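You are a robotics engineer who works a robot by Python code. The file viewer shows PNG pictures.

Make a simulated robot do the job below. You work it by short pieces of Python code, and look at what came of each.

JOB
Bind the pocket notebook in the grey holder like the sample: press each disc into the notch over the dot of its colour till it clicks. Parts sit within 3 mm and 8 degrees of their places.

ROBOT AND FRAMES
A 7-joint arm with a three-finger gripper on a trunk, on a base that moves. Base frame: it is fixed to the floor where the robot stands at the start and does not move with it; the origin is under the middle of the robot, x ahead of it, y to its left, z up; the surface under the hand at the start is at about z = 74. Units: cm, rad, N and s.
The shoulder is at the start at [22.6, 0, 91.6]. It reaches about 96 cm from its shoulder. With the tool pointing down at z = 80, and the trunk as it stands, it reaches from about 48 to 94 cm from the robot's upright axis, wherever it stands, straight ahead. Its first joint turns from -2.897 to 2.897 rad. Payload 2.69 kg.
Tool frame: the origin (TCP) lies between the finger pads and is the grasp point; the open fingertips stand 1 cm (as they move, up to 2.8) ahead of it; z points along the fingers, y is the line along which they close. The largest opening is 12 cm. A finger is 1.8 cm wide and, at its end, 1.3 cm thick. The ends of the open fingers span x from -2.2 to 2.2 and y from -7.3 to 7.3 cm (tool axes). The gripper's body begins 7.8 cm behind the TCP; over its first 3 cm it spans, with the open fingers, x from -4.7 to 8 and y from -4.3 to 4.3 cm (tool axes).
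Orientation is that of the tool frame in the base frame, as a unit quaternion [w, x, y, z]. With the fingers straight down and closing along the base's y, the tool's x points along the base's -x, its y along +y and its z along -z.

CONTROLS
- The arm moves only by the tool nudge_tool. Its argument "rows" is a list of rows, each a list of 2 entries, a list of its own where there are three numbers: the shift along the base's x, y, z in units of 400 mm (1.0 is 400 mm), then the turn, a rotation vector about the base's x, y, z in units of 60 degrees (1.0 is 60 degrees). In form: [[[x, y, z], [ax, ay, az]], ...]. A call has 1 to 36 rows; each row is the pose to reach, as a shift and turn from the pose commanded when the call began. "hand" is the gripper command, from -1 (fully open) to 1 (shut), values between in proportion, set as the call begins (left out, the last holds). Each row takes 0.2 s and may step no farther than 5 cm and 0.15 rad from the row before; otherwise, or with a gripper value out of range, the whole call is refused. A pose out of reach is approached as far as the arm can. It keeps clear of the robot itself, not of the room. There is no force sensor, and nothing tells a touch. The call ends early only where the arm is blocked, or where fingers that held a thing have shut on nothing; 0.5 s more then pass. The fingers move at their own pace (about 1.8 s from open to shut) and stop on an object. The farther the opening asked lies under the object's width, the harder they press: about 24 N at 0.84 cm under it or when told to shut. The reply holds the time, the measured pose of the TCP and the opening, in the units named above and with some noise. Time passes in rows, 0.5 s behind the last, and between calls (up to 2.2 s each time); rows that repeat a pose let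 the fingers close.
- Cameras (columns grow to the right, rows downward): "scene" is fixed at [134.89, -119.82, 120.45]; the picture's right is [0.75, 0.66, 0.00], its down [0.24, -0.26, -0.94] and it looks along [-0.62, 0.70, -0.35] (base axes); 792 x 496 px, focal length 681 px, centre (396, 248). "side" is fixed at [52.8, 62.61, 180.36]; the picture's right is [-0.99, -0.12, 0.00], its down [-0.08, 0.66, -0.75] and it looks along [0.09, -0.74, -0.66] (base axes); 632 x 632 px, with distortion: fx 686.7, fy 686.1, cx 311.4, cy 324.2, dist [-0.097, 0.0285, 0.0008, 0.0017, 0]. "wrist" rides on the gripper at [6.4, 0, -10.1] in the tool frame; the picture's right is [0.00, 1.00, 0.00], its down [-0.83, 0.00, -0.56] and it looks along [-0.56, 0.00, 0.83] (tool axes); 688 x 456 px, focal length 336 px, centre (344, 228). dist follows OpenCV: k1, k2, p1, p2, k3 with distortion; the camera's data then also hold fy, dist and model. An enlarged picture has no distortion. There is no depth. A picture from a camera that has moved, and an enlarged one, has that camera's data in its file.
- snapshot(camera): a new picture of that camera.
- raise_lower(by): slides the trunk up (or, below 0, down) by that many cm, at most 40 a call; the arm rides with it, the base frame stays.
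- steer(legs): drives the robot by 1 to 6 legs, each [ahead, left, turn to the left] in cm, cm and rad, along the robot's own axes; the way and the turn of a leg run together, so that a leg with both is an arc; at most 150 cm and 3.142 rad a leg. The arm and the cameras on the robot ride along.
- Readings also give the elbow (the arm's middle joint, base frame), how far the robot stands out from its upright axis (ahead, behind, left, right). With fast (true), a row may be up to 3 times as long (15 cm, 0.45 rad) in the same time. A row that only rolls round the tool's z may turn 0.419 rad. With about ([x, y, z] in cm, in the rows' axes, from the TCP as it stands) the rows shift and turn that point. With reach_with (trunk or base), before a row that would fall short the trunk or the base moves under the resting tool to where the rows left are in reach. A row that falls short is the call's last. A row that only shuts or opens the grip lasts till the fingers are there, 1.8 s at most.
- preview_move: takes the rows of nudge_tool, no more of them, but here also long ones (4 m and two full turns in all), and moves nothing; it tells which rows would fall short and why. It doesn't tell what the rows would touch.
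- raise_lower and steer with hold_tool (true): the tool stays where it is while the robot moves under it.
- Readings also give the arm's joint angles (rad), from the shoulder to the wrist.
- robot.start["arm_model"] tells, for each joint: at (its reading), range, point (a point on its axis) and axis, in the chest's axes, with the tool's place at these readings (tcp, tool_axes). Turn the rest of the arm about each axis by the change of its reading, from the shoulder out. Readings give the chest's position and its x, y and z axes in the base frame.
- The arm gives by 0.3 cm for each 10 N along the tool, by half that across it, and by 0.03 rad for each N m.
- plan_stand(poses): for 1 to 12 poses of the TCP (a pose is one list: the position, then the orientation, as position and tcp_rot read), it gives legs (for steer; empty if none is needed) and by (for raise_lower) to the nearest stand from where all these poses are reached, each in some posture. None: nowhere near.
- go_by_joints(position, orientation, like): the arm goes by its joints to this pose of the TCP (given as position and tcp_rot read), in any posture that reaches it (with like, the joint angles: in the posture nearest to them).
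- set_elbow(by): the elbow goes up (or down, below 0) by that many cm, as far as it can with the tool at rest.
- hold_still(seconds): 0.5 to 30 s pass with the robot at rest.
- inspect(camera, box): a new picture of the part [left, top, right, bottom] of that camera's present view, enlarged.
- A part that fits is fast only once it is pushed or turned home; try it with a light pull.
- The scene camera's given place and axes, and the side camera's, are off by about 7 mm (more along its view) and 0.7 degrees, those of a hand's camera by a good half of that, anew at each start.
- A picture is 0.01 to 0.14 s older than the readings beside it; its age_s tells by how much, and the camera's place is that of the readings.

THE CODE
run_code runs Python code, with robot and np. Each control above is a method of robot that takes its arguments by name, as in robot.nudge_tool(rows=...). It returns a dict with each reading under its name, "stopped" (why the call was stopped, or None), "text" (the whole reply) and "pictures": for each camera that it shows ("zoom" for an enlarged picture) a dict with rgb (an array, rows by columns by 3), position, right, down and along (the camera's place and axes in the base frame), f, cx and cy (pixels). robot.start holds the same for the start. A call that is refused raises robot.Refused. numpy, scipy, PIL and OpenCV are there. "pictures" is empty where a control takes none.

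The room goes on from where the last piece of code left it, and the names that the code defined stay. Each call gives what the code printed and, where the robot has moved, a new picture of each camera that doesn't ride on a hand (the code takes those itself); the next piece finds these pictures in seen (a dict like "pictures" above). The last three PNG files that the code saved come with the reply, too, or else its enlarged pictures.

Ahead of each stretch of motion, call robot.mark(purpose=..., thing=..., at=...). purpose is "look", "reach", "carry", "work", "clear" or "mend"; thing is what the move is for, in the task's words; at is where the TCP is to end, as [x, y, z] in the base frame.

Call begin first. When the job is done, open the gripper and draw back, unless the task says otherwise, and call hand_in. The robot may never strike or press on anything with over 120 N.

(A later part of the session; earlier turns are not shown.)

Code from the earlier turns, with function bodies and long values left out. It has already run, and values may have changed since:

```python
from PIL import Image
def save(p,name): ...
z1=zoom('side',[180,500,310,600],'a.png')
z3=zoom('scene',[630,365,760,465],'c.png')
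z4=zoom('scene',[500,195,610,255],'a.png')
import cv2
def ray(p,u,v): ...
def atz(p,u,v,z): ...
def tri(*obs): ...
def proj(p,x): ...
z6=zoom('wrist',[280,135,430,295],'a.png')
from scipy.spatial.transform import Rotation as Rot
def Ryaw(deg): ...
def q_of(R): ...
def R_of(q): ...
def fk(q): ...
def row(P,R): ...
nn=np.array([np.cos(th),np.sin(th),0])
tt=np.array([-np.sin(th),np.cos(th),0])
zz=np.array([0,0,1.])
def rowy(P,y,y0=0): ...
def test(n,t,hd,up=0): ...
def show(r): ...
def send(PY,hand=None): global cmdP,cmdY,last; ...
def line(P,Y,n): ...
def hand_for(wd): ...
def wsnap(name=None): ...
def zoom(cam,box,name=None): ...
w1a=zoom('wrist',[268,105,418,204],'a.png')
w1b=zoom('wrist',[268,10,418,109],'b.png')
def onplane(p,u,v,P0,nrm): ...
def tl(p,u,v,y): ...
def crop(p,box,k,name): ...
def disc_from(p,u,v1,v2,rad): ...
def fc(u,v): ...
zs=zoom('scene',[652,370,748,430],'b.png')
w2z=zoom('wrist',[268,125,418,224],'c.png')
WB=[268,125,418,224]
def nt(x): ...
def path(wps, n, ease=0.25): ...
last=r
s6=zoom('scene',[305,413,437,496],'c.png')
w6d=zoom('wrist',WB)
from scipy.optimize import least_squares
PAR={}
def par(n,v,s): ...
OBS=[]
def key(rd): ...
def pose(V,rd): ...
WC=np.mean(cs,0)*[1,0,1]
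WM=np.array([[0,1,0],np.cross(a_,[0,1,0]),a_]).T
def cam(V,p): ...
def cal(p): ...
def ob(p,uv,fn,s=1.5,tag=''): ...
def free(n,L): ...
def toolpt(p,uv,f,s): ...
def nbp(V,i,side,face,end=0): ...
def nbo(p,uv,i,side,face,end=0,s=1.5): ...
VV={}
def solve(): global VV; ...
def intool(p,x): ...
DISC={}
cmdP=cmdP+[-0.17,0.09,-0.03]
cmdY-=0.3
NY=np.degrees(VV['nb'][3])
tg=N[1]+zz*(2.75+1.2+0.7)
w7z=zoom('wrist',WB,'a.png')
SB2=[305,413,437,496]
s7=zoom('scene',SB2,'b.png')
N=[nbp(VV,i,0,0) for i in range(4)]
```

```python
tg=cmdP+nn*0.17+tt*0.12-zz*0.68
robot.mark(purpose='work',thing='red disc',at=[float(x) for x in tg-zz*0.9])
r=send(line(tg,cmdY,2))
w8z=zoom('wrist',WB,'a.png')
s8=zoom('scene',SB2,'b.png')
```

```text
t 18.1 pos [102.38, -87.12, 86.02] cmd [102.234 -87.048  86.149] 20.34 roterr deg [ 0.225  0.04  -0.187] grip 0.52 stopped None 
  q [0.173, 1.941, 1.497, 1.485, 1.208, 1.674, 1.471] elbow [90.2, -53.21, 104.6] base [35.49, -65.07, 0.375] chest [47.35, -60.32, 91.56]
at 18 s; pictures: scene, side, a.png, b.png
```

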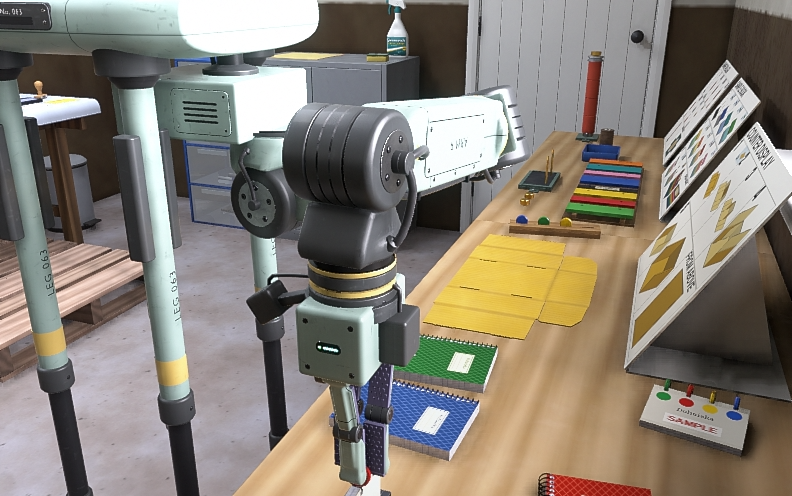

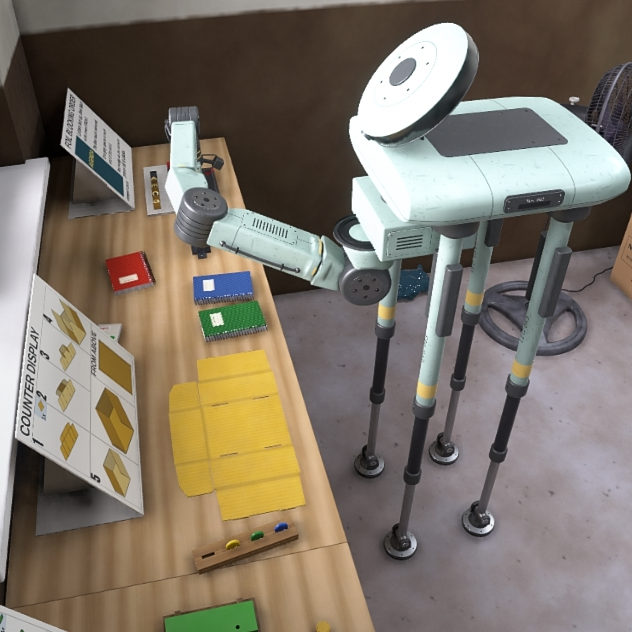

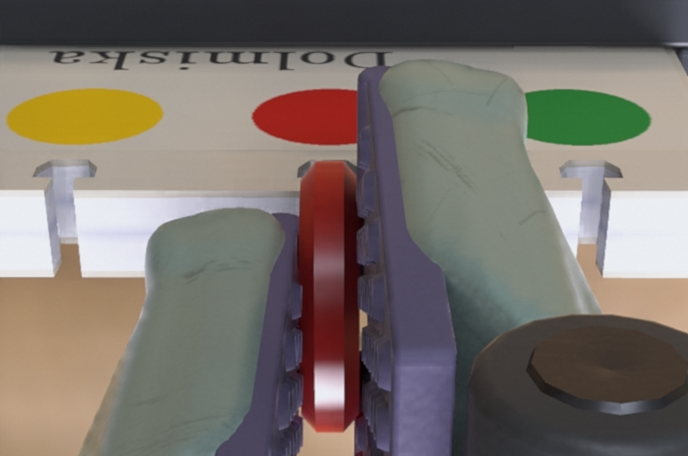

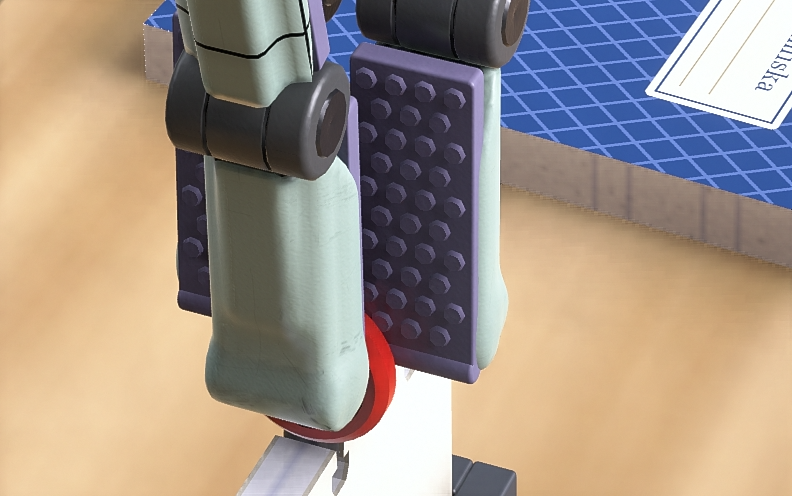

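```python
def locate(p,L):
    # TCP position from notch corners in a wrist picture (orientation from the reading)
    d=VV['wr'];Rt=R_of(p['rd']['tcp_rot'])
    def res(x):
        Rr=Rot.from_rotvec(x[3:]).as_matrix()@Rt
        o=x[:3]+Rr@(WC+d[:3]);M=Rr@Rot.from_rotvec(d[3:]).as_matrix()@WM;out=[]
        for uv,*a in L:
            c=M.T@(nbp(VV,*a)-o);out+=list(np.array([p['cx'],p['cy']])+p['f']*c[:2]/c[2]-uv)
        return np.r_[out,x[3:]/.002,(x[:3]-p['rd']['position'])/.15]
    S=least_squares(res,np.r_[p['rd']['position'],0,0,0],method='lm');return S.x[:3]
def rel(x,i): return nt(np.array(x)-N[i])
print(rel(locate(w8z,[((45,190),2,-1,-1),((74,190),2,1,-1),((53,277),2,-1,1),((81,277),2,1,1),((611,191),0,1,-1),((604,277),0,1,1)]),1),rel(last['position'],1),rel(cmdP,1))
print('scene',rel(onplane(cal(s7),454,329,N[1]+tt*.29,tt),1),rel(onplane(cal(s8),475,374,N[1]+tt*.42,tt),1))
tg=cmdP-nn*0.06-zz*1.0
r=send(line(tg,cmdY,5))
w9z=zoom('wrist',WB,'a.png')
s9=zoom('scene',SB2,'b.png')
```

```text
[ 0.138 -0.007  3.923] [ 0.217 -0.09   3.859] [0.106 0.028 3.988]
scene [2.043 0.29  2.165] [2.292 0.42  1.396]
t 19.4 pos [102.17, -87.11, 85.28] cmd [102.178 -87.069  85.149] 20.34 roterr deg [ 0.286 -0.298 -0.054] grip 0.52 stopped None 
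  q [0.171, 1.932, 1.504, 1.501, 1.218, 1.66, 1.463] elbow [90.28, -53.18, 104.4] base [35.49, -65.07, 0.375] chest [47.37, -60.3, 91.47]
at 19 s; pictures: scene, side, a.png, b.png
```

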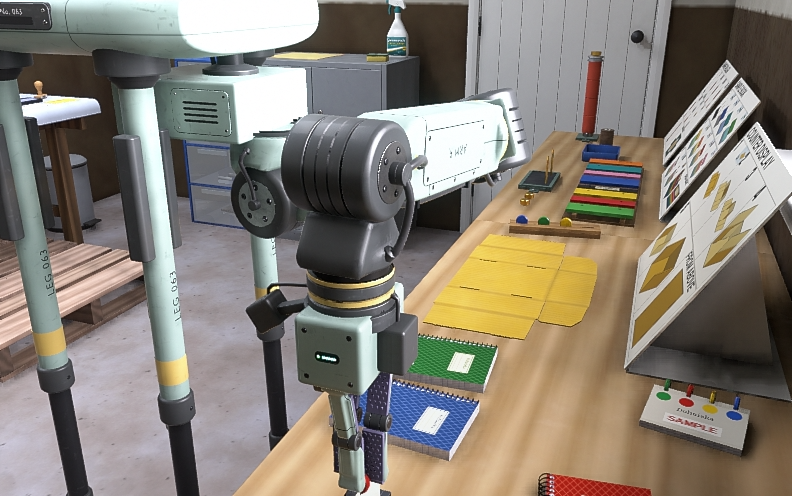

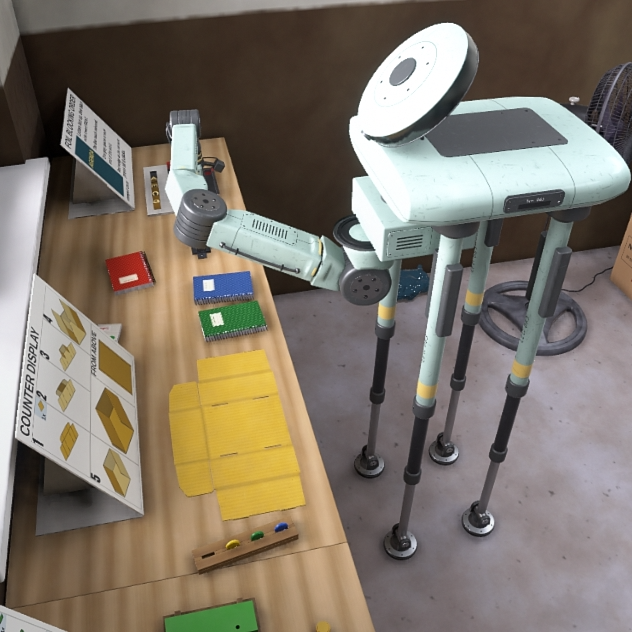

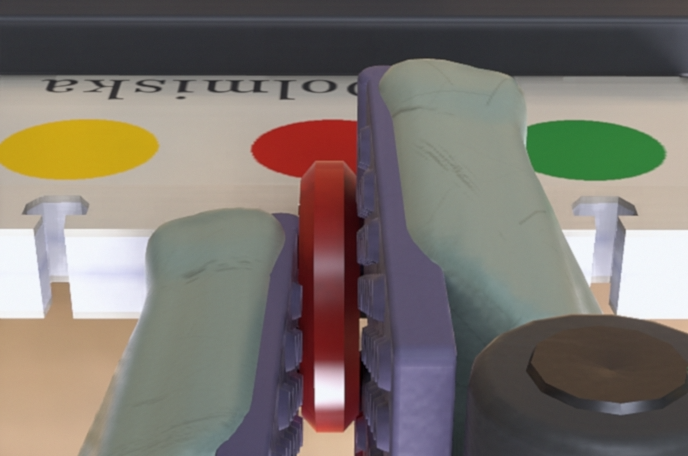

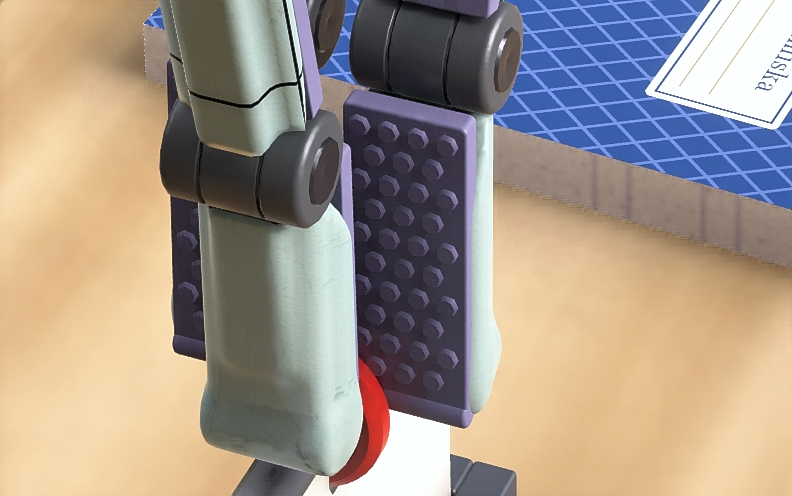

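```python
print(rel(locate(w9z,[((33,229),2,-1,-1),((64,229),2,1,-1),((44,318),2,-1,1),((73,318),2,1,1),((595,230),0,-1,-1),((626,230),0,1,-1),((617,318),0,1,1)]),1),rel(last['position'],1),rel(cmdP,1))
print('scene',rel(onplane(cal(s9),468,419,N[1]+tt*.42,tt),1))
q3=cal(z3);zt=75.665
for zt in (75.0,75.3,75.665):
    c0,c1=atz(q3,195,97,zt),atz(q3,670,224,zt);print(zt,np.linalg.norm(c1-c0),3*2.545+2*1.44)
c2,c3=atz(q3,629,422,74.95),atz(q3,122,270,74.95);print(np.linalg.norm(c3-c2),np.linalg.norm(c3-c0))
e1=(c1-c0)/np.linalg.norm(c1-c0);e2=c0-c3;e2-=e1*(e2@e1);e2/=np.linalg.norm(e2);e3=np.cross(e1,e2)
def circ(im,p,c,a,b,rad,col,k=1):
    pts=np.array([proj(p,c+rad*(a*np.cos(t)+b*np.sin(t))) for t in np.linspace(0,2*np.pi,60)])*k
    cv2.polylines(im,[np.round(pts*16).astype(np.int32)],True,col,1,cv2.LINE_AA,4)
im=cv2.resize(zs['rgb'].astype(np.uint8),None,fx=2,fy=2,interpolation=cv2.INTER_CUBIC)
for i,h in enumerate([0.2,0.3,0.4,0.5]):
    c=(c0+c1)/2+e1*2.545*(i-1.5)+e2*h-e3*0.455
    for s_ in(-.13,.13): circ(im,cal(zs),c+e1*s_,e2,e3,1.21,(255,0,255),2)
Image.fromarray(im[100:760]).save('a.png')
```

```text
[ 0.073 -0.023  3.162] [ 0.024 -0.007  3.119] [0.046 0.028 2.988]
scene [2.184 0.42  0.614]
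75.0 10.645041519887936 10.515
75.3 10.574568842893449 10.515
75.665 10.488827085883486 10.515
10.51440293129814 7.25881827647954
at 19 s; pictures: a.png
```

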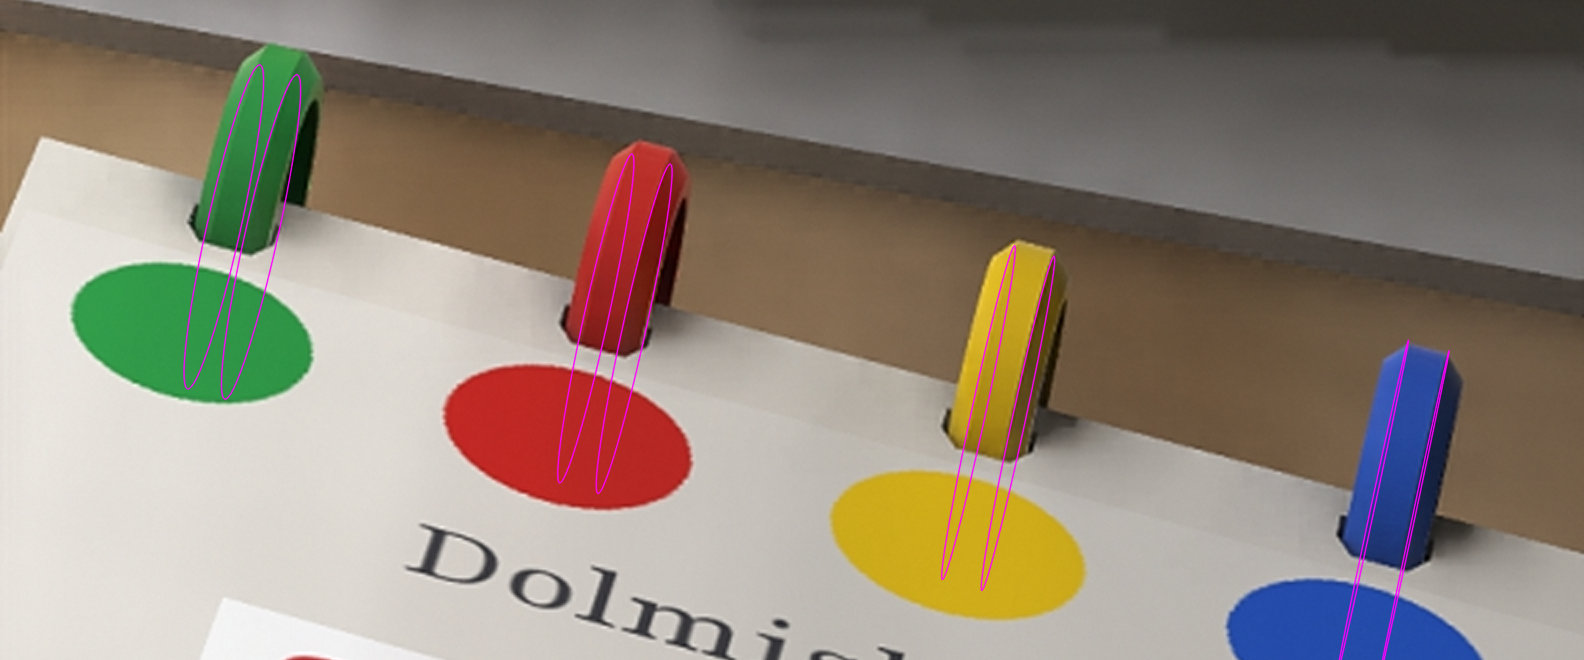

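```python
r=send(line(cmdP-zz*0.3,cmdY,2))
w10z=zoom('wrist',WB,'a.png')
s10=zoom('scene',SB2,'b.png')
def shift(p,q,box):
    a=cv2.cvtColor(p['rgb'].astype(np.uint8),cv2.COLOR_RGB2GRAY);b=cv2.cvtColor(q['rgb'].astype(np.uint8),cv2.COLOR_RGB2GRAY)
    l,t,r_,bt=box;m=cv2.matchTemplate(b,a[t:bt,l:r_],cv2.TM_CCOEFF_NORMED);_,mx,_,(x,y)=cv2.minMaxLoc(m)
    sub=lambda v:(v[0]-v[2])/(2*(v[0]-2*v[1]+v[2])) if len(v)==3 else 0
    return np.array([x-l+sub(m[y,max(x-1,0):x+2]),y-t+sub(m[max(y-1,0):y+2,x]),mx])
print('hand',shift(s9,s10,(220,120,460,330)),'disc',shift(w9z,w10z,(300,330,360,445)),'notch',shift(w9z,w10z,(15,190,110,330)))
```

```text
t 20.0 pos [102.15, -87.12, 85.28] cmd [102.178 -87.069  84.849] 20.34 roterr deg [ 0.286 -0.298 -0.187] grip 0.52 stopped None 
  q [0.171, 1.932, 1.504, 1.503, 1.22, 1.66, 1.461] elbow [90.14, -53.43, 104.63] base [35.49, -65.06, 0.375] chest [47.36, -60.28, 91.48]
hand [-1.242 -0.327  0.992] disc [0.036 0.014 1.   ] notch [ 0.115 -0.255  0.998]
at 20 s; pictures: scene, side, a.png, b.png
```

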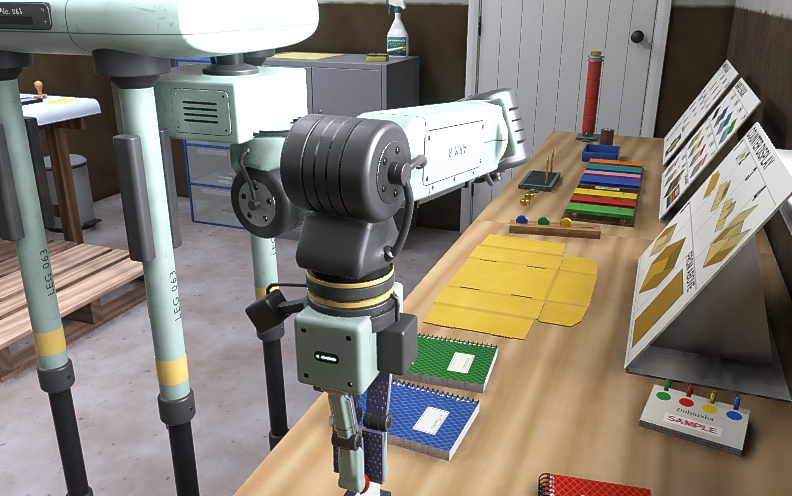

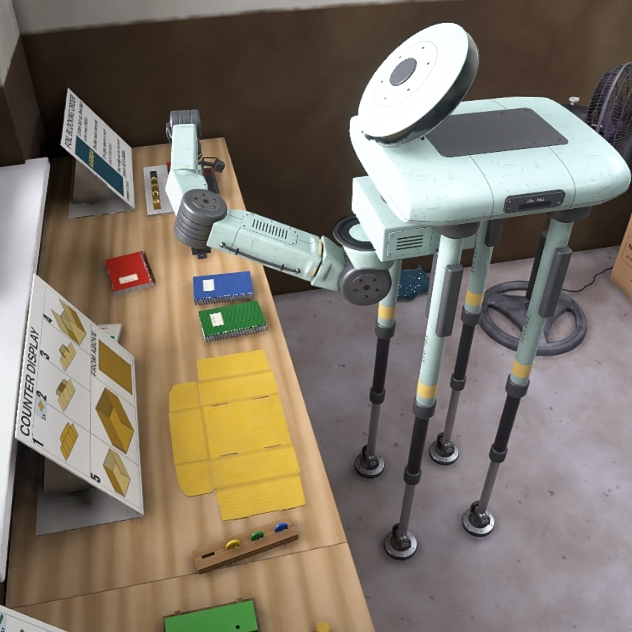

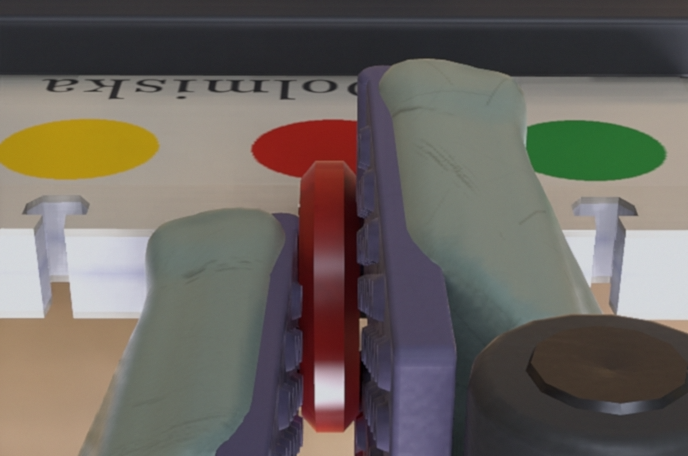

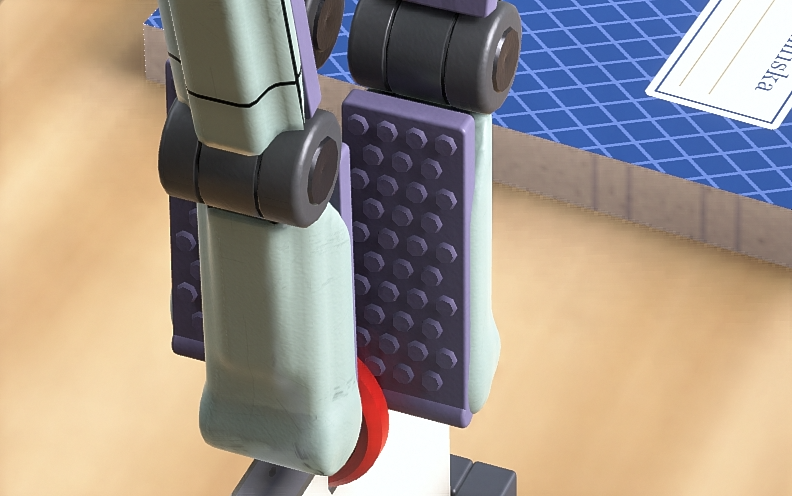

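```python
r=send(line(np.r_[cmdP[:2],N[1][2]+3.38],cmdY,3))
w11z=zoom('wrist',WB,'a.png')
s11=zoom('scene',SB2,'b.png')
print('hand',shift(s9,s11,(220,120,460,330)),'disc',shift(w9z,w11z,(300,330,360,445)),'notch',shift(w9z,w11z,(15,190,110,330)),'holder',shift(s9,s11,(440,450,530,492)))
```

```text
t 21.0 pos [102.19, -87.12, 85.36] cmd [102.178 -87.069  85.541] 20.34 roterr deg [ 0.246 -0.072 -0.187] grip 0.52 stopped None 
  q [0.171, 1.934, 1.503, 1.497, 1.215, 1.665, 1.464] elbow [90.15, -53.45, 104.54] base [35.49, -65.07, 0.375] chest [47.39, -60.31, 91.45]
hand [ 0.98  -8.166  0.997] disc [ 0.022 -0.029  1.   ] notch [-0.026 -0.056  0.999] holder [ 0.227 -0.011  0.992]
at 21 s; pictures: scene, side, a.png, b.png
```

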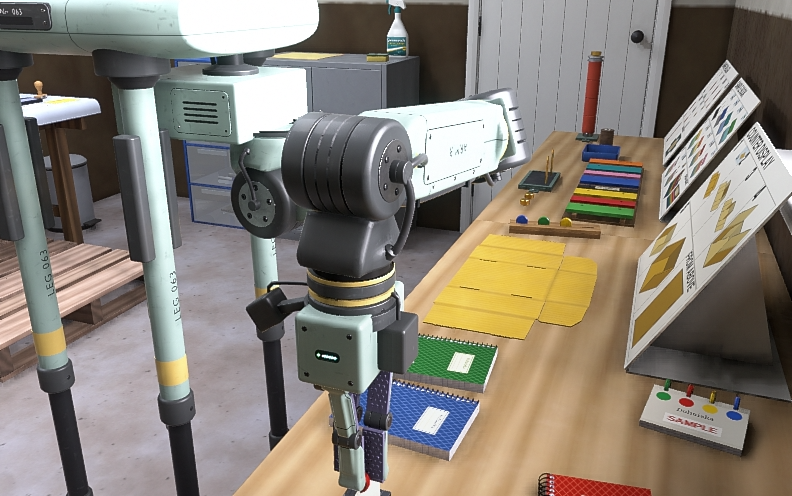

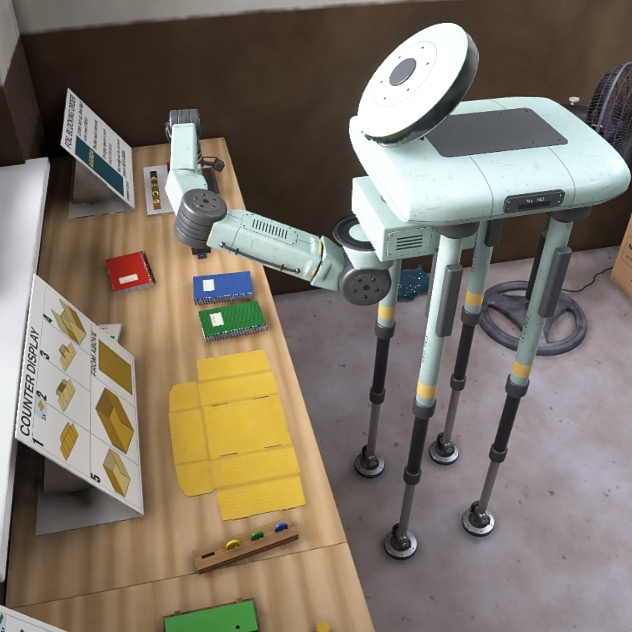

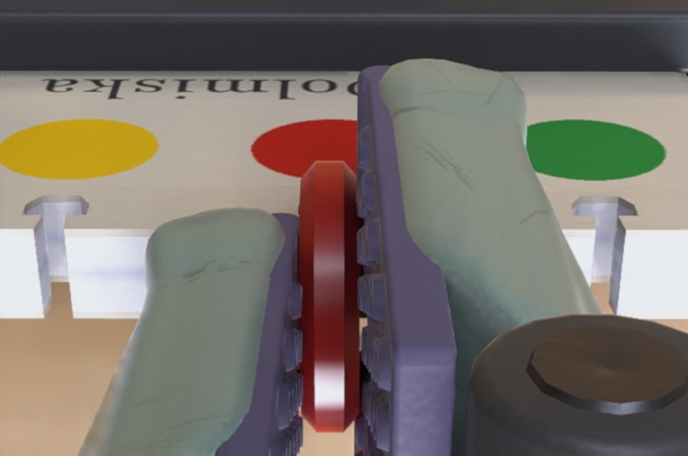

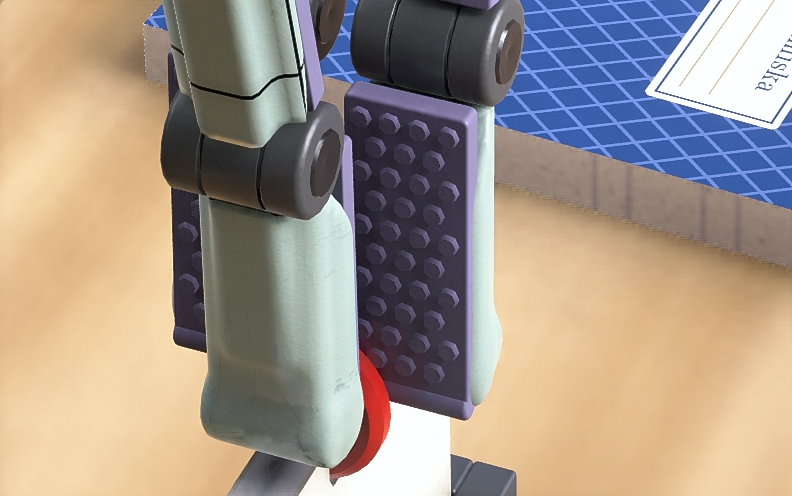

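```python
r=send(line(np.r_[cmdP[:2],N[1][2]+3.12],cmdY,1))
robot.mark(purpose='clear',thing='red disc',at=[float(x) for x in cmdP+zz*3])
r=send([np.r_[cmdP,cmdY]],hand=hand_for(1.5))
w12z=zoom('wrist',WB,'a.png')
s12=zoom('scene',SB2,'b.png')
RY=np.degrees(np.arctan2(*(DISC['red']-DISC['blue'])[[1,0]]));print(RY)
def to_rack(name):
    D=DISC[name];P0=cmdP.copy();a=nt(P0);b=nt(D)
    return path([np.r_[P0+zz*2.6,cmdY],np.r_[nn*(a[0]+2)+tt*(a[1]+6)+zz*91,cmdY+12],np.r_[nn*72+tt*-72+zz*91,115],np.r_[nn*(b[0]+1.5)+tt*(b[1]-7)+zz*86,RY+180-10],np.r_[D+zz*5.2,RY+180]],32,0.16)
pp=to_rack('green')
print(robot.preview_move(rows=[rowy(p[:3],p[3],cmdY) for p in pp])['text'])
print(np.array([np.r_[nt(p[:3]),p[3]] for p in pp]))
```

```text
t 21.4 pos [102.22, -87.16, 85.31] cmd [102.178 -87.069  85.281] 20.34 roterr deg [ 0.153 -0.205 -0.167] grip 0.52 stopped None 
  q [0.171, 1.932, 1.504, 1.501, 1.218, 1.662, 1.461] elbow [90.02, -53.37, 104.54] base [35.49, -65.07, 0.375] chest [47.39, -60.3, 91.46]
t 22.2 pos [102.11, -87.23, 85.34] cmd [102.178 -87.069  85.281] 20.34 roterr deg [ 0.133 -0.093  0.059] grip 1.49 stopped None 
  q [0.169, 1.932, 1.503, 1.503, 1.216, 1.662, 1.459] elbow [90.04, -53.34, 104.43] base [35.49, -65.07, 0.375] chest [47.39, -60.31, 91.46]
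29.767799486115262
max step 4.134741453697203 0.13014269362775513
every row is in reach
[[  65.215 -117.339   85.718   20.335]
 [  65.215 -117.339   87.002   20.335]
 [  65.42  -116.736   88.92    21.522]
 [  66.239 -114.304   90.374   26.348]
 [  67.305 -111.052   91.      32.925]
 [  68.205 -107.449   91.      40.373]
 [  68.881 -103.869   91.      47.83 ]
 [  69.443 -100.303   91.      55.287]
 [  69.931  -96.745   91.      62.743]
 [  70.36   -93.195   91.      70.2  ]
 [  70.742  -89.651   91.      77.657]
 [  71.081  -86.113   91.      85.113]
 [  71.378  -82.582   91.      92.57 ]
 [  71.633  -79.056   91.     100.027]
 [  71.843  -75.538   91.     107.483]
 [  71.999  -72.028   91.     114.94 ]
 [  72.028  -68.55    90.948  122.396]
 [  71.905  -65.106   90.808  129.853]
 [  71.669  -61.68    90.6    137.31 ]
 [  71.347  -58.26    90.333  144.766]
 [  70.952  -54.835   90.011  152.223]
 [  70.495  -51.395   89.635  159.68 ]
 [  69.983  -47.928   89.202  167.136]
 [  69.418  -44.417   88.705  174.593]
 [  68.802  -40.836   88.125  182.049]
 [  68.128  -37.132   87.427  189.506]
 [  67.377  -33.172   86.504  196.931]
 [  66.706  -29.646   85.281  202.618]
 [  66.21   -27.137   83.82   206.515]
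 [  65.853  -25.546   82.494  208.712]
 [  65.628  -24.712   81.582  209.588]
 [  65.551  -24.466   81.264  209.768]]
at 22 s; pictures: scene, side, a.png, b.png
```

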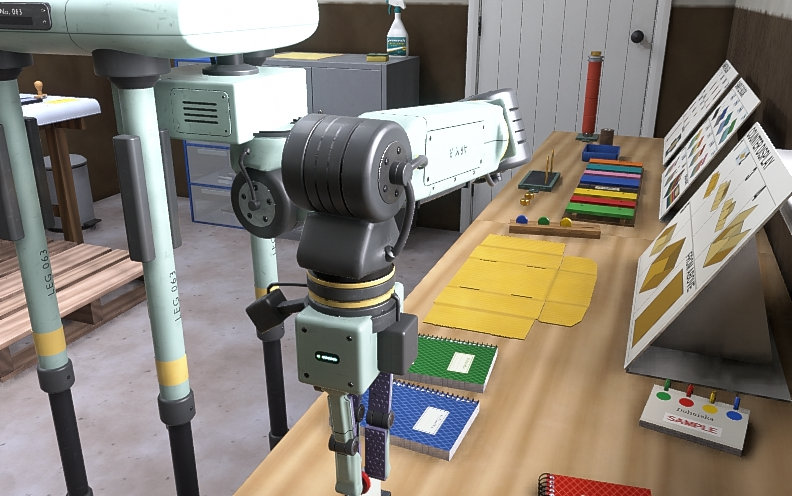

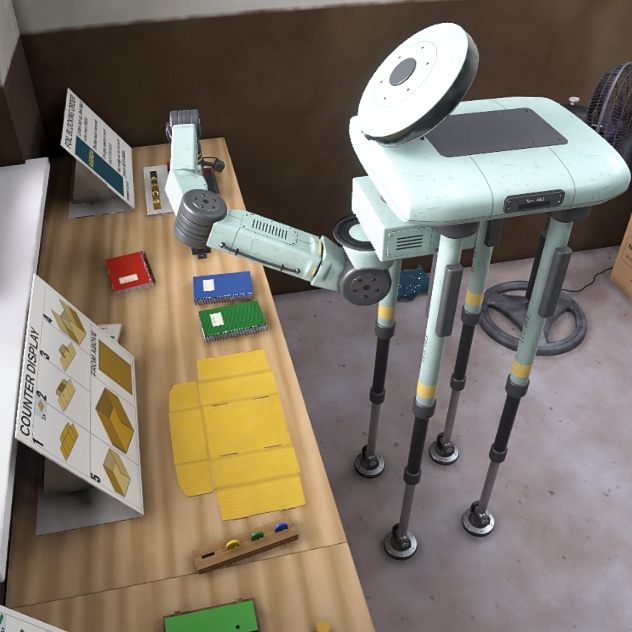

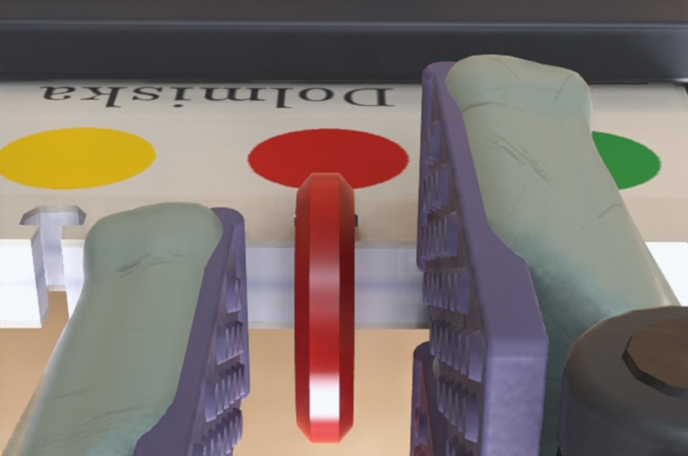

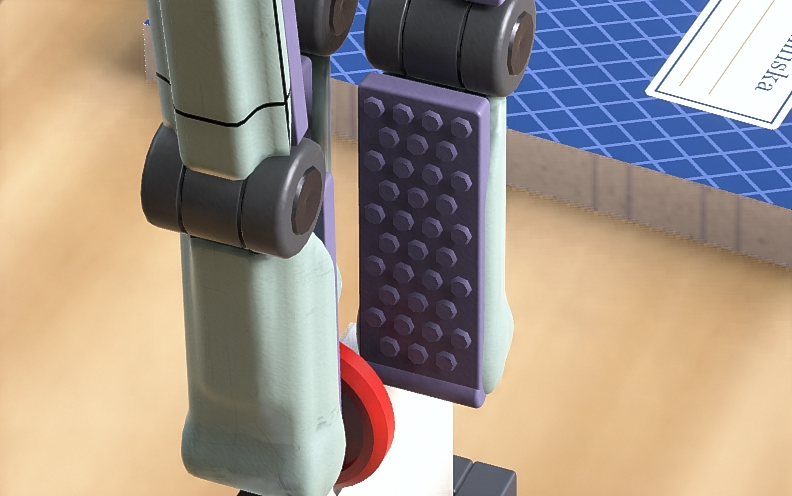

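```python
robot.mark(purpose='reach',thing='green disc',at=[float(x) for x in DISC['green']+zz*2.72])
r=send(pp)
g1=wsnap()
g1z=zoom('wrist',[268,105,418,204],'a.png')
SB=[490,175,622,258]
gs1=zoom('scene',SB,'b.png')
s13=zoom('scene',SB2,'c.png')
```

```text
t 28.9 pos [70.07, 0.25, 81.09] cmd [69.968  0.04  81.264] 209.77 roterr deg [-0.443 -0.118  0.029] grip 1.49 stopped None 
  q [-1.681, 1.84, 1.55, 1.386, 1.304, 1.642, 0.136] elbow [43.54, -23.87, 101.05] base [35.49, -65.07, 0.375] chest [47.37, -60.41, 91.73]
at 29 s; pictures: scene, side, a.png, b.png, c.png
```

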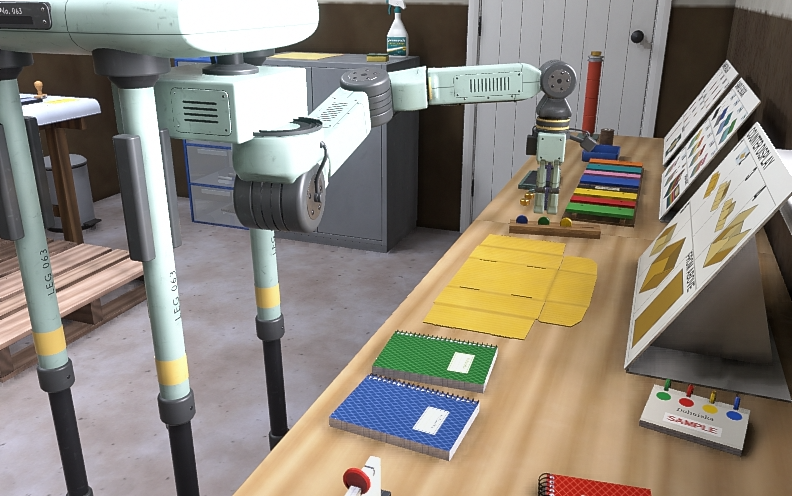

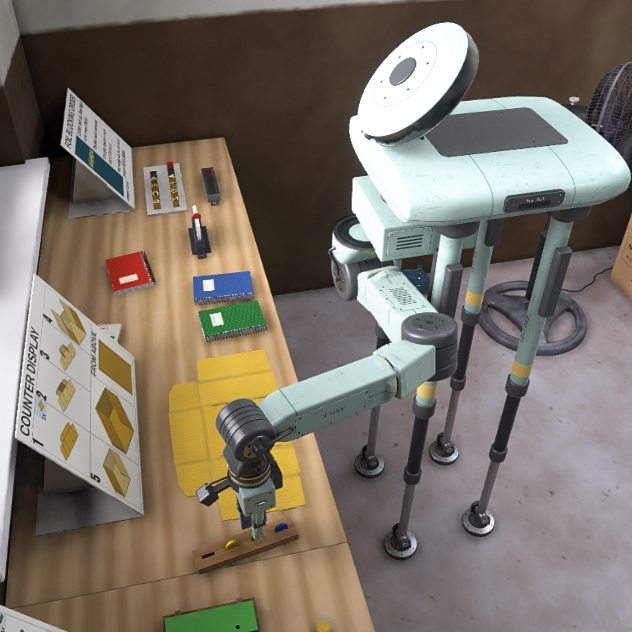

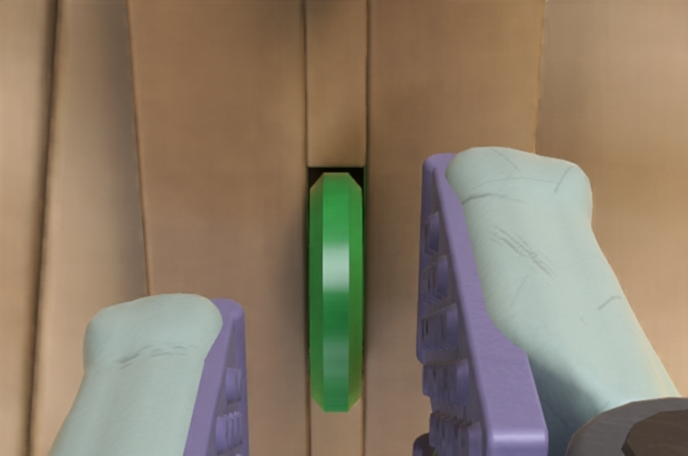

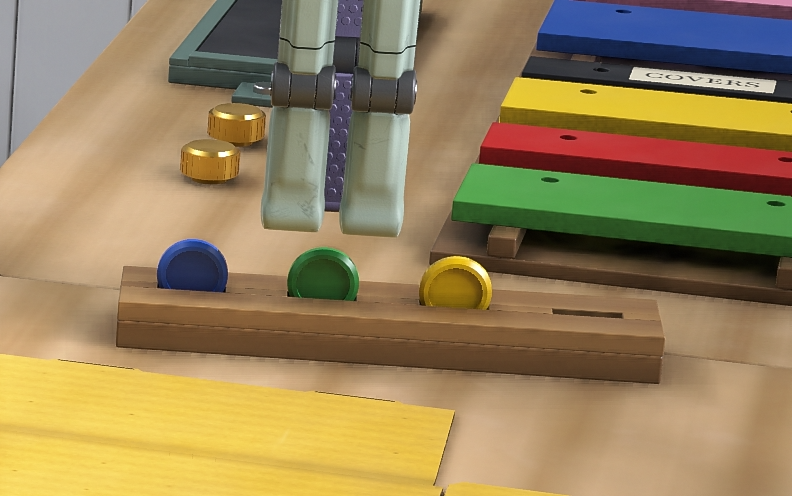

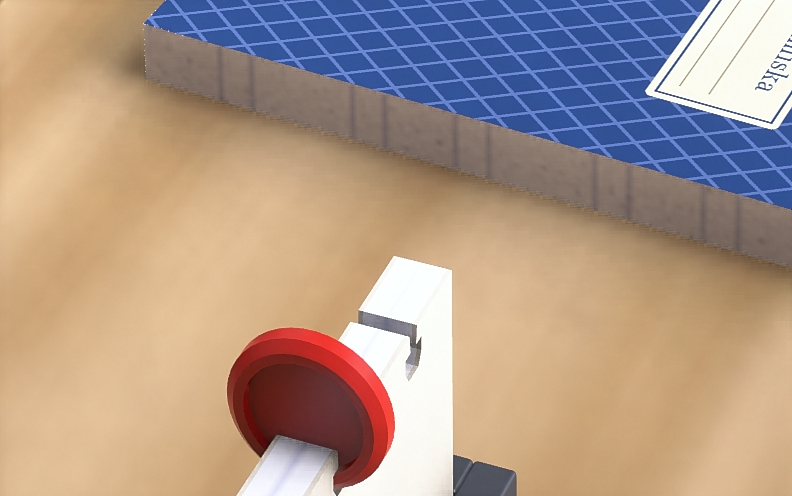

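```python
def disc_tool(p,u,v1,v2,rad=1.21): return intool(p,disc_from(cal(p),u,v1,v2,rad))
def disc_z(p,u,v1,v2,z=76.06):
    q=cal(p);o,a=ray(q,u,v1);_,b=ray(q,u,v2);m=a+b;return o+m*(z-o[2])/m[2]
print(disc_tool(g1z,336,172,412),disc_z(g1z,336,172,412),intool(g1z,disc_z(g1z,336,172,412)),intool(g1z,DISC['green']))
Pt,Rt=pose(VV,last)
print('thumb tip pred',proj(cal(gs1),Pt+Rt@[0,-.9,2.74]),'gap',proj(cal(gs1),Pt+Rt@[0,1.4,2.74]))
crop(gs1,(240,160,440,320),4,'a.png')
print('nb moved',shift(s6,s13,(375,245,460,300)))
```

```text
[-0.022  0.056  5.047] [70.096  0.156 76.06 ] [-0.014  0.056  5.031] [-0.183  0.092  5.027]
thumb tip pred [333.503 211.03 ] gap [333.568 230.629]
nb moved [ 1.104 -0.306  0.989]
at 29 s; pictures: a.png
```

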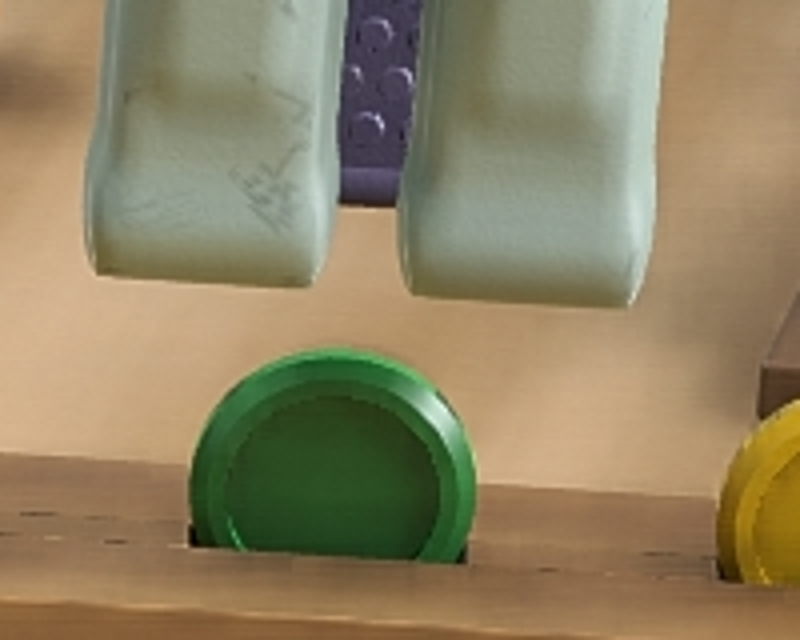

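```python
Rc=Ryaw(cmdY)
r=send(line(cmdP+Rc@[-0.07,0.05,2.28],cmdY,4))
g2z=zoom('wrist',WB,'a.png')
def disc_px(p,col):
    h=cv2.cvtColor(p['rgb'].astype(np.uint8),cv2.COLOR_RGB2HSV).astype(int);H,S_,V_=h[...,0],h[...,1],h[...,2]
    m={'green':(H>50)&(H<80)&(S_>70)&(V_>40),'yellow':(H>19)&(H<32)&(S_>150)&(V_>50),'blue':(H>105)&(H<120)&(S_>120)&(V_>40)}[col]
    m[:,:280]=0;m[:,390:]=0;ys,xs=np.nonzero(m);return (np.percentile(xs,1)+np.percentile(xs,99))/2+.5,ys.min(),ys.max()+1
d=disc_px(g2z,'green');print(d,disc_tool(g2z,*d))
```

```text
t 30.1 pos [69.98, 0.05, 78.84] cmd [69.932 -0.038 78.984] 209.77 roterr deg [-0.332 -0.088  0.029] grip 1.49 stopped None 
  q [-1.691, 1.813, 1.571, 1.417, 1.326, 1.609, 0.122] elbow [42.92, -24.13, 100.4] base [35.49, -65.07, 0.375] chest [47.37, -60.42, 91.73]
(np.float64(327.0), np.int64(158), np.int64(423)) [-0.05  -0.017  3.097]
at 30 s; pictures: scene, side, a.png
```

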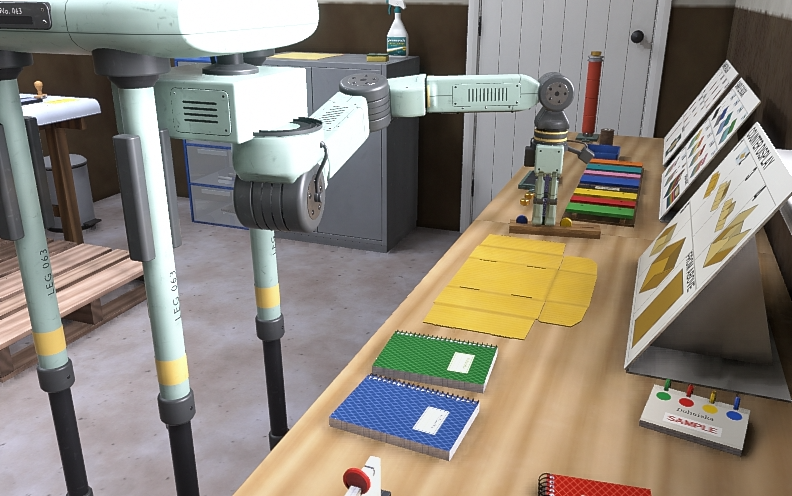

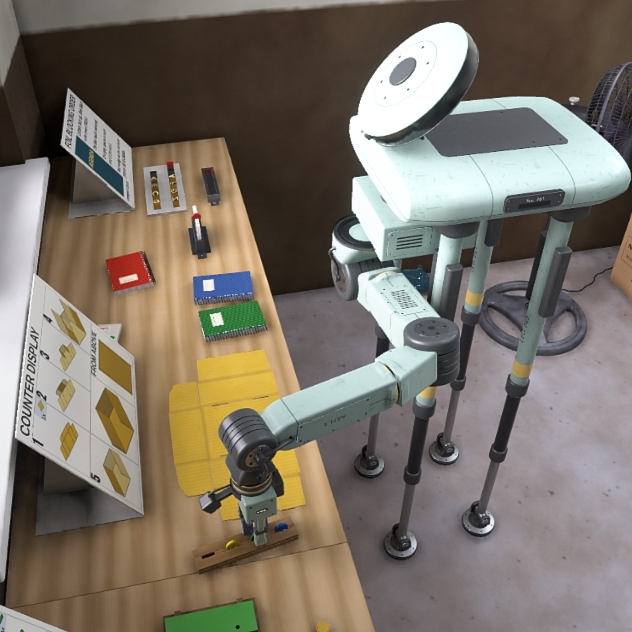

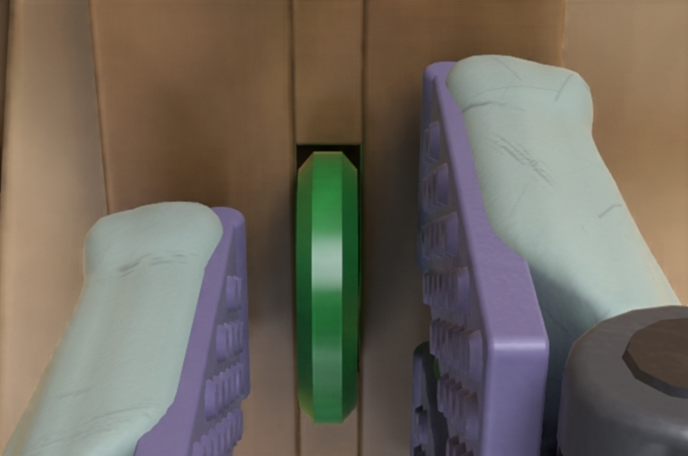

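```python
r=send([np.r_[cmdP,cmdY]],hand=1)
g3z=zoom('wrist',WB,'a.png')
def to_book(i,dn,dt=0.0,h=4.5):
    T=N[i]+nn*dn+tt*dt+zz*h;P0=cmdP.copy();a=nt(P0);b=nt(T)
    return path([np.r_[P0+zz*3.0,cmdY],np.r_[nn*(a[0]+1.5)+tt*(a[1]-7)+zz*86,cmdY-10],np.r_[nn*72+tt*-72+zz*91,115],np.r_[nn*(b[0]+2)+tt*(b[1]+7)+zz*91.5,NY+12],np.r_[T+zz*2.2,NY],np.r_[T,NY]],34,0.17)
assert 0.4<r['grip_width']<0.65
pp=to_book(0,0.18)
print(np.array([np.r_[nt(p[:3]),p[3]] for p in pp])[[0,1,2,3,4,-6,-5,-4,-3,-2,-1]])
tx=robot.preview_move(rows=[rowy(p[:3],p[3],cmdY) for p in pp])['text'];print(tx)
assert tx.startswith('every')
robot.mark(purpose='carry',thing='green disc',at=[float(x) for x in pp[-1][:3]])
r=send(pp)
g4z=zoom('wrist',WB,'b.png')
gs4=zoom('scene',SB2,'c.png')
```

```text
t 30.9 pos [69.99, 0.05, 78.84] cmd [69.932 -0.038 78.984] 209.77 roterr deg [-0.332 -0.088  0.029] grip 0.5 stopped None 
  q [-1.691, 1.813, 1.571, 1.417, 1.326, 1.609, 0.124] elbow [42.92, -24.13, 100.4] base [35.49, -65.07, 0.375] chest [47.37, -60.42, 91.73]
max step 4.084352733664194 0.12688459570857544
[[  65.49   -24.526   79.362  209.768]
 [  65.49   -24.526   80.472  209.768]
 [  65.503  -24.584   82.305  209.69 ]
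 [  65.924  -26.438   83.969  207.161]
 [  66.564  -29.396   85.285  202.962]
 [  67.052 -108.945   91.435   30.291]
 [  66.18  -112.022   90.741   24.963]
 [  65.532 -114.232   89.674   21.294]
 [  65.357 -114.822   88.099   20.335]
 [  65.357 -114.822   87.015   20.335]
 [  65.357 -114.822   86.661   20.335]]
every row is in reach
t 38.1 pos [101.53, -84.67, 86.46] cmd [101.429 -84.662  86.661] 20.34 roterr deg [-0.205 -0.153  0.284] grip 0.5 stopped None 
  q [0.098, 1.908, 1.424, 1.566, 1.232, 1.709, 1.442] elbow [89.99, -50.82, 103.7] base [35.49, -65.07, 0.375] chest [47.32, -60.23, 91.51]
at 38 s; pictures: scene, side, a.png, b.png, c.png
```

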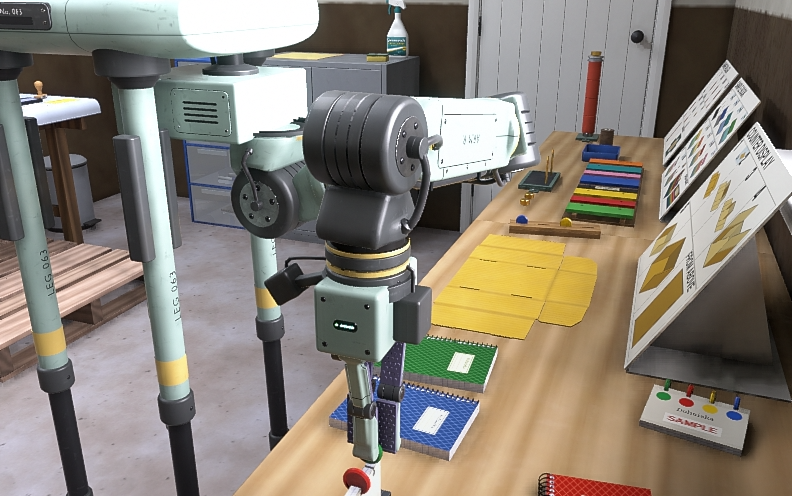

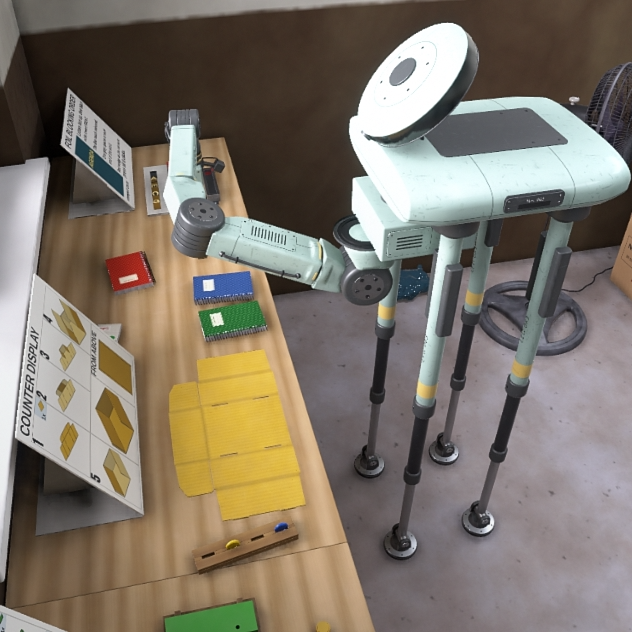

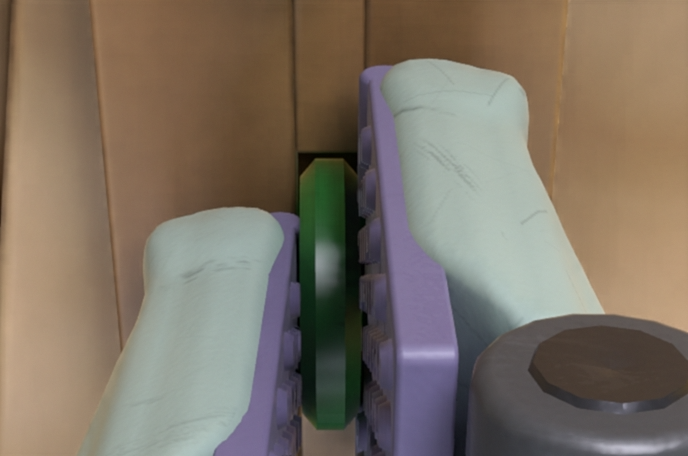

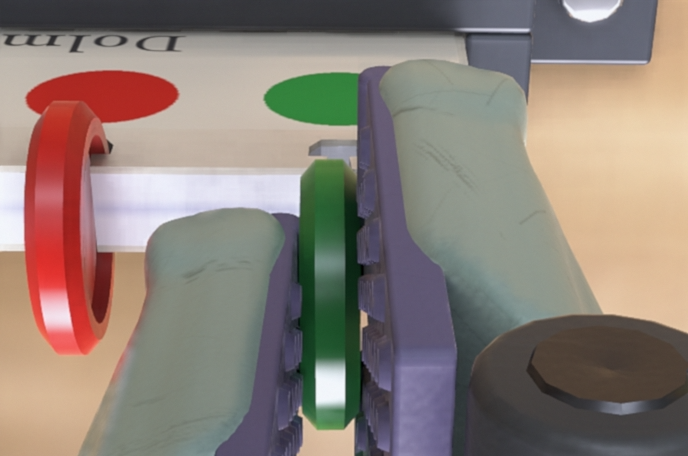

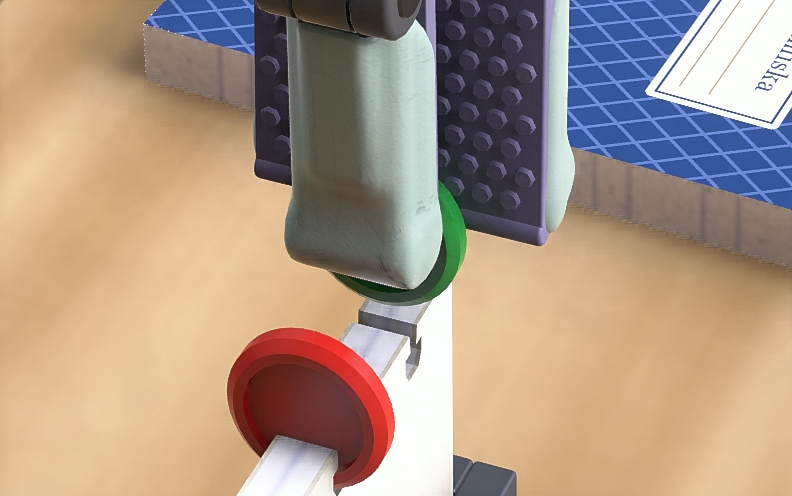

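```python
def head_pt(i,side): return nbp(VV,i,0,-1)+tt*side*0.305-zz*0.36
def locate2(p,L,sp=None,suv=None):
    d=VV['wr'];Rt=R_of(p['rd']['tcp_rot'])
    def res(x):
        Rr=Rot.from_rotvec(x[3:]).as_matrix()@Rt
        o=x[:3]+Rr@(WC+d[:3]);M=Rr@Rot.from_rotvec(d[3:]).as_matrix()@WM;out=[]
        for uv,X in L:
            c=M.T@(X-o);e=np.array([p['cx'],p['cy']])+p['f']*c[:2]/c[2]
            out+=[e[k]-uv[k] for k in(0,1) if uv[k] is not None]
        if sp is not None: out+=list((proj(cal(sp),x[:3]+Rr@[-2.2,.41,VV['tip'][2]-.15])-suv)/1.5)
        return np.r_[out,x[3:]/.002,(x[:3]-p['rd']['position'])/.15]
    S=least_squares(res,np.r_[p['rd']['position'],0,0,0],method='lm');print(' res',S.fun[:-6]);return S.x[:3]
print('check red',rel(locate2(w7z,[((314,166),head_pt(1,-1)),((None,180),nbp(VV,2,0,-1)),((None,263),nbp(VV,2,0,1))],s7,(454,329)),1))
x=locate2(g4z,[((308,155),head_pt(0,-1)),((None,166.5),nbp(VV,1,0,-1)),((None,251),nbp(VV,1,0,1))],gs4,(541,236))
print(rel(x,0),rel(last['position'],0),rel(cmdP,0))
```

```text
res [ 0.249  0.415  0.319 -0.342  0.985 -0.352]
check red [-0.127 -0.158  4.747]
 res [ 0.263  0.097 -0.005  0.354  1.145 -0.299]
[ 0.122 -0.062  4.448] [ 0.271 -0.043  4.299] [ 0.18 -0.    4.5 ]
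at 38 s; pictures: none, as the robot has not moved
```

```python
def press(i,dn,dt,seat=3.16):
    xy=(cmdP+nn*dn+tt*dt)[:2]
    return send([np.r_[xy,N[i][2]+seat+h,cmdY] for h in (1.12,0.9,0.68,0.42,0.14,-0.14,-0.33,-0.42)])
robot.mark(purpose='work',thing='green disc',at=[float(x) for x in N[0]+nn*.15+zz*3.16])
r=press(0,-0.02,0.06)
g5z=zoom('wrist',WB,'b.png')
gs5=zoom('scene',SB2,'c.png')
print(rel(last['position'],0),rel(cmdP,0),shift(gs4,gs5,(300,60,560,250)),shift(g4z,g5z,(300,330,360,445)))
```

```text
t 40.3 pos [101.37, -84.76, 85.29] cmd [101.39  -84.613  84.901] 20.34 roterr deg [-0.205 -0.153  0.284] grip 0.5 stopped None 
  q [0.093, 1.904, 1.45, 1.587, 1.234, 1.676, 1.44] elbow [90.18, -50.61, 103.87] base [35.49, -65.07, 0.375] chest [47.29, -60.22, 91.53]
[ 0.09  -0.071  3.129] [0.16 0.06 2.74] [-2.379 70.09   0.988] [-0.133 -0.241  0.996]
at 40 s; pictures: scene, side, b.png, c.png
```

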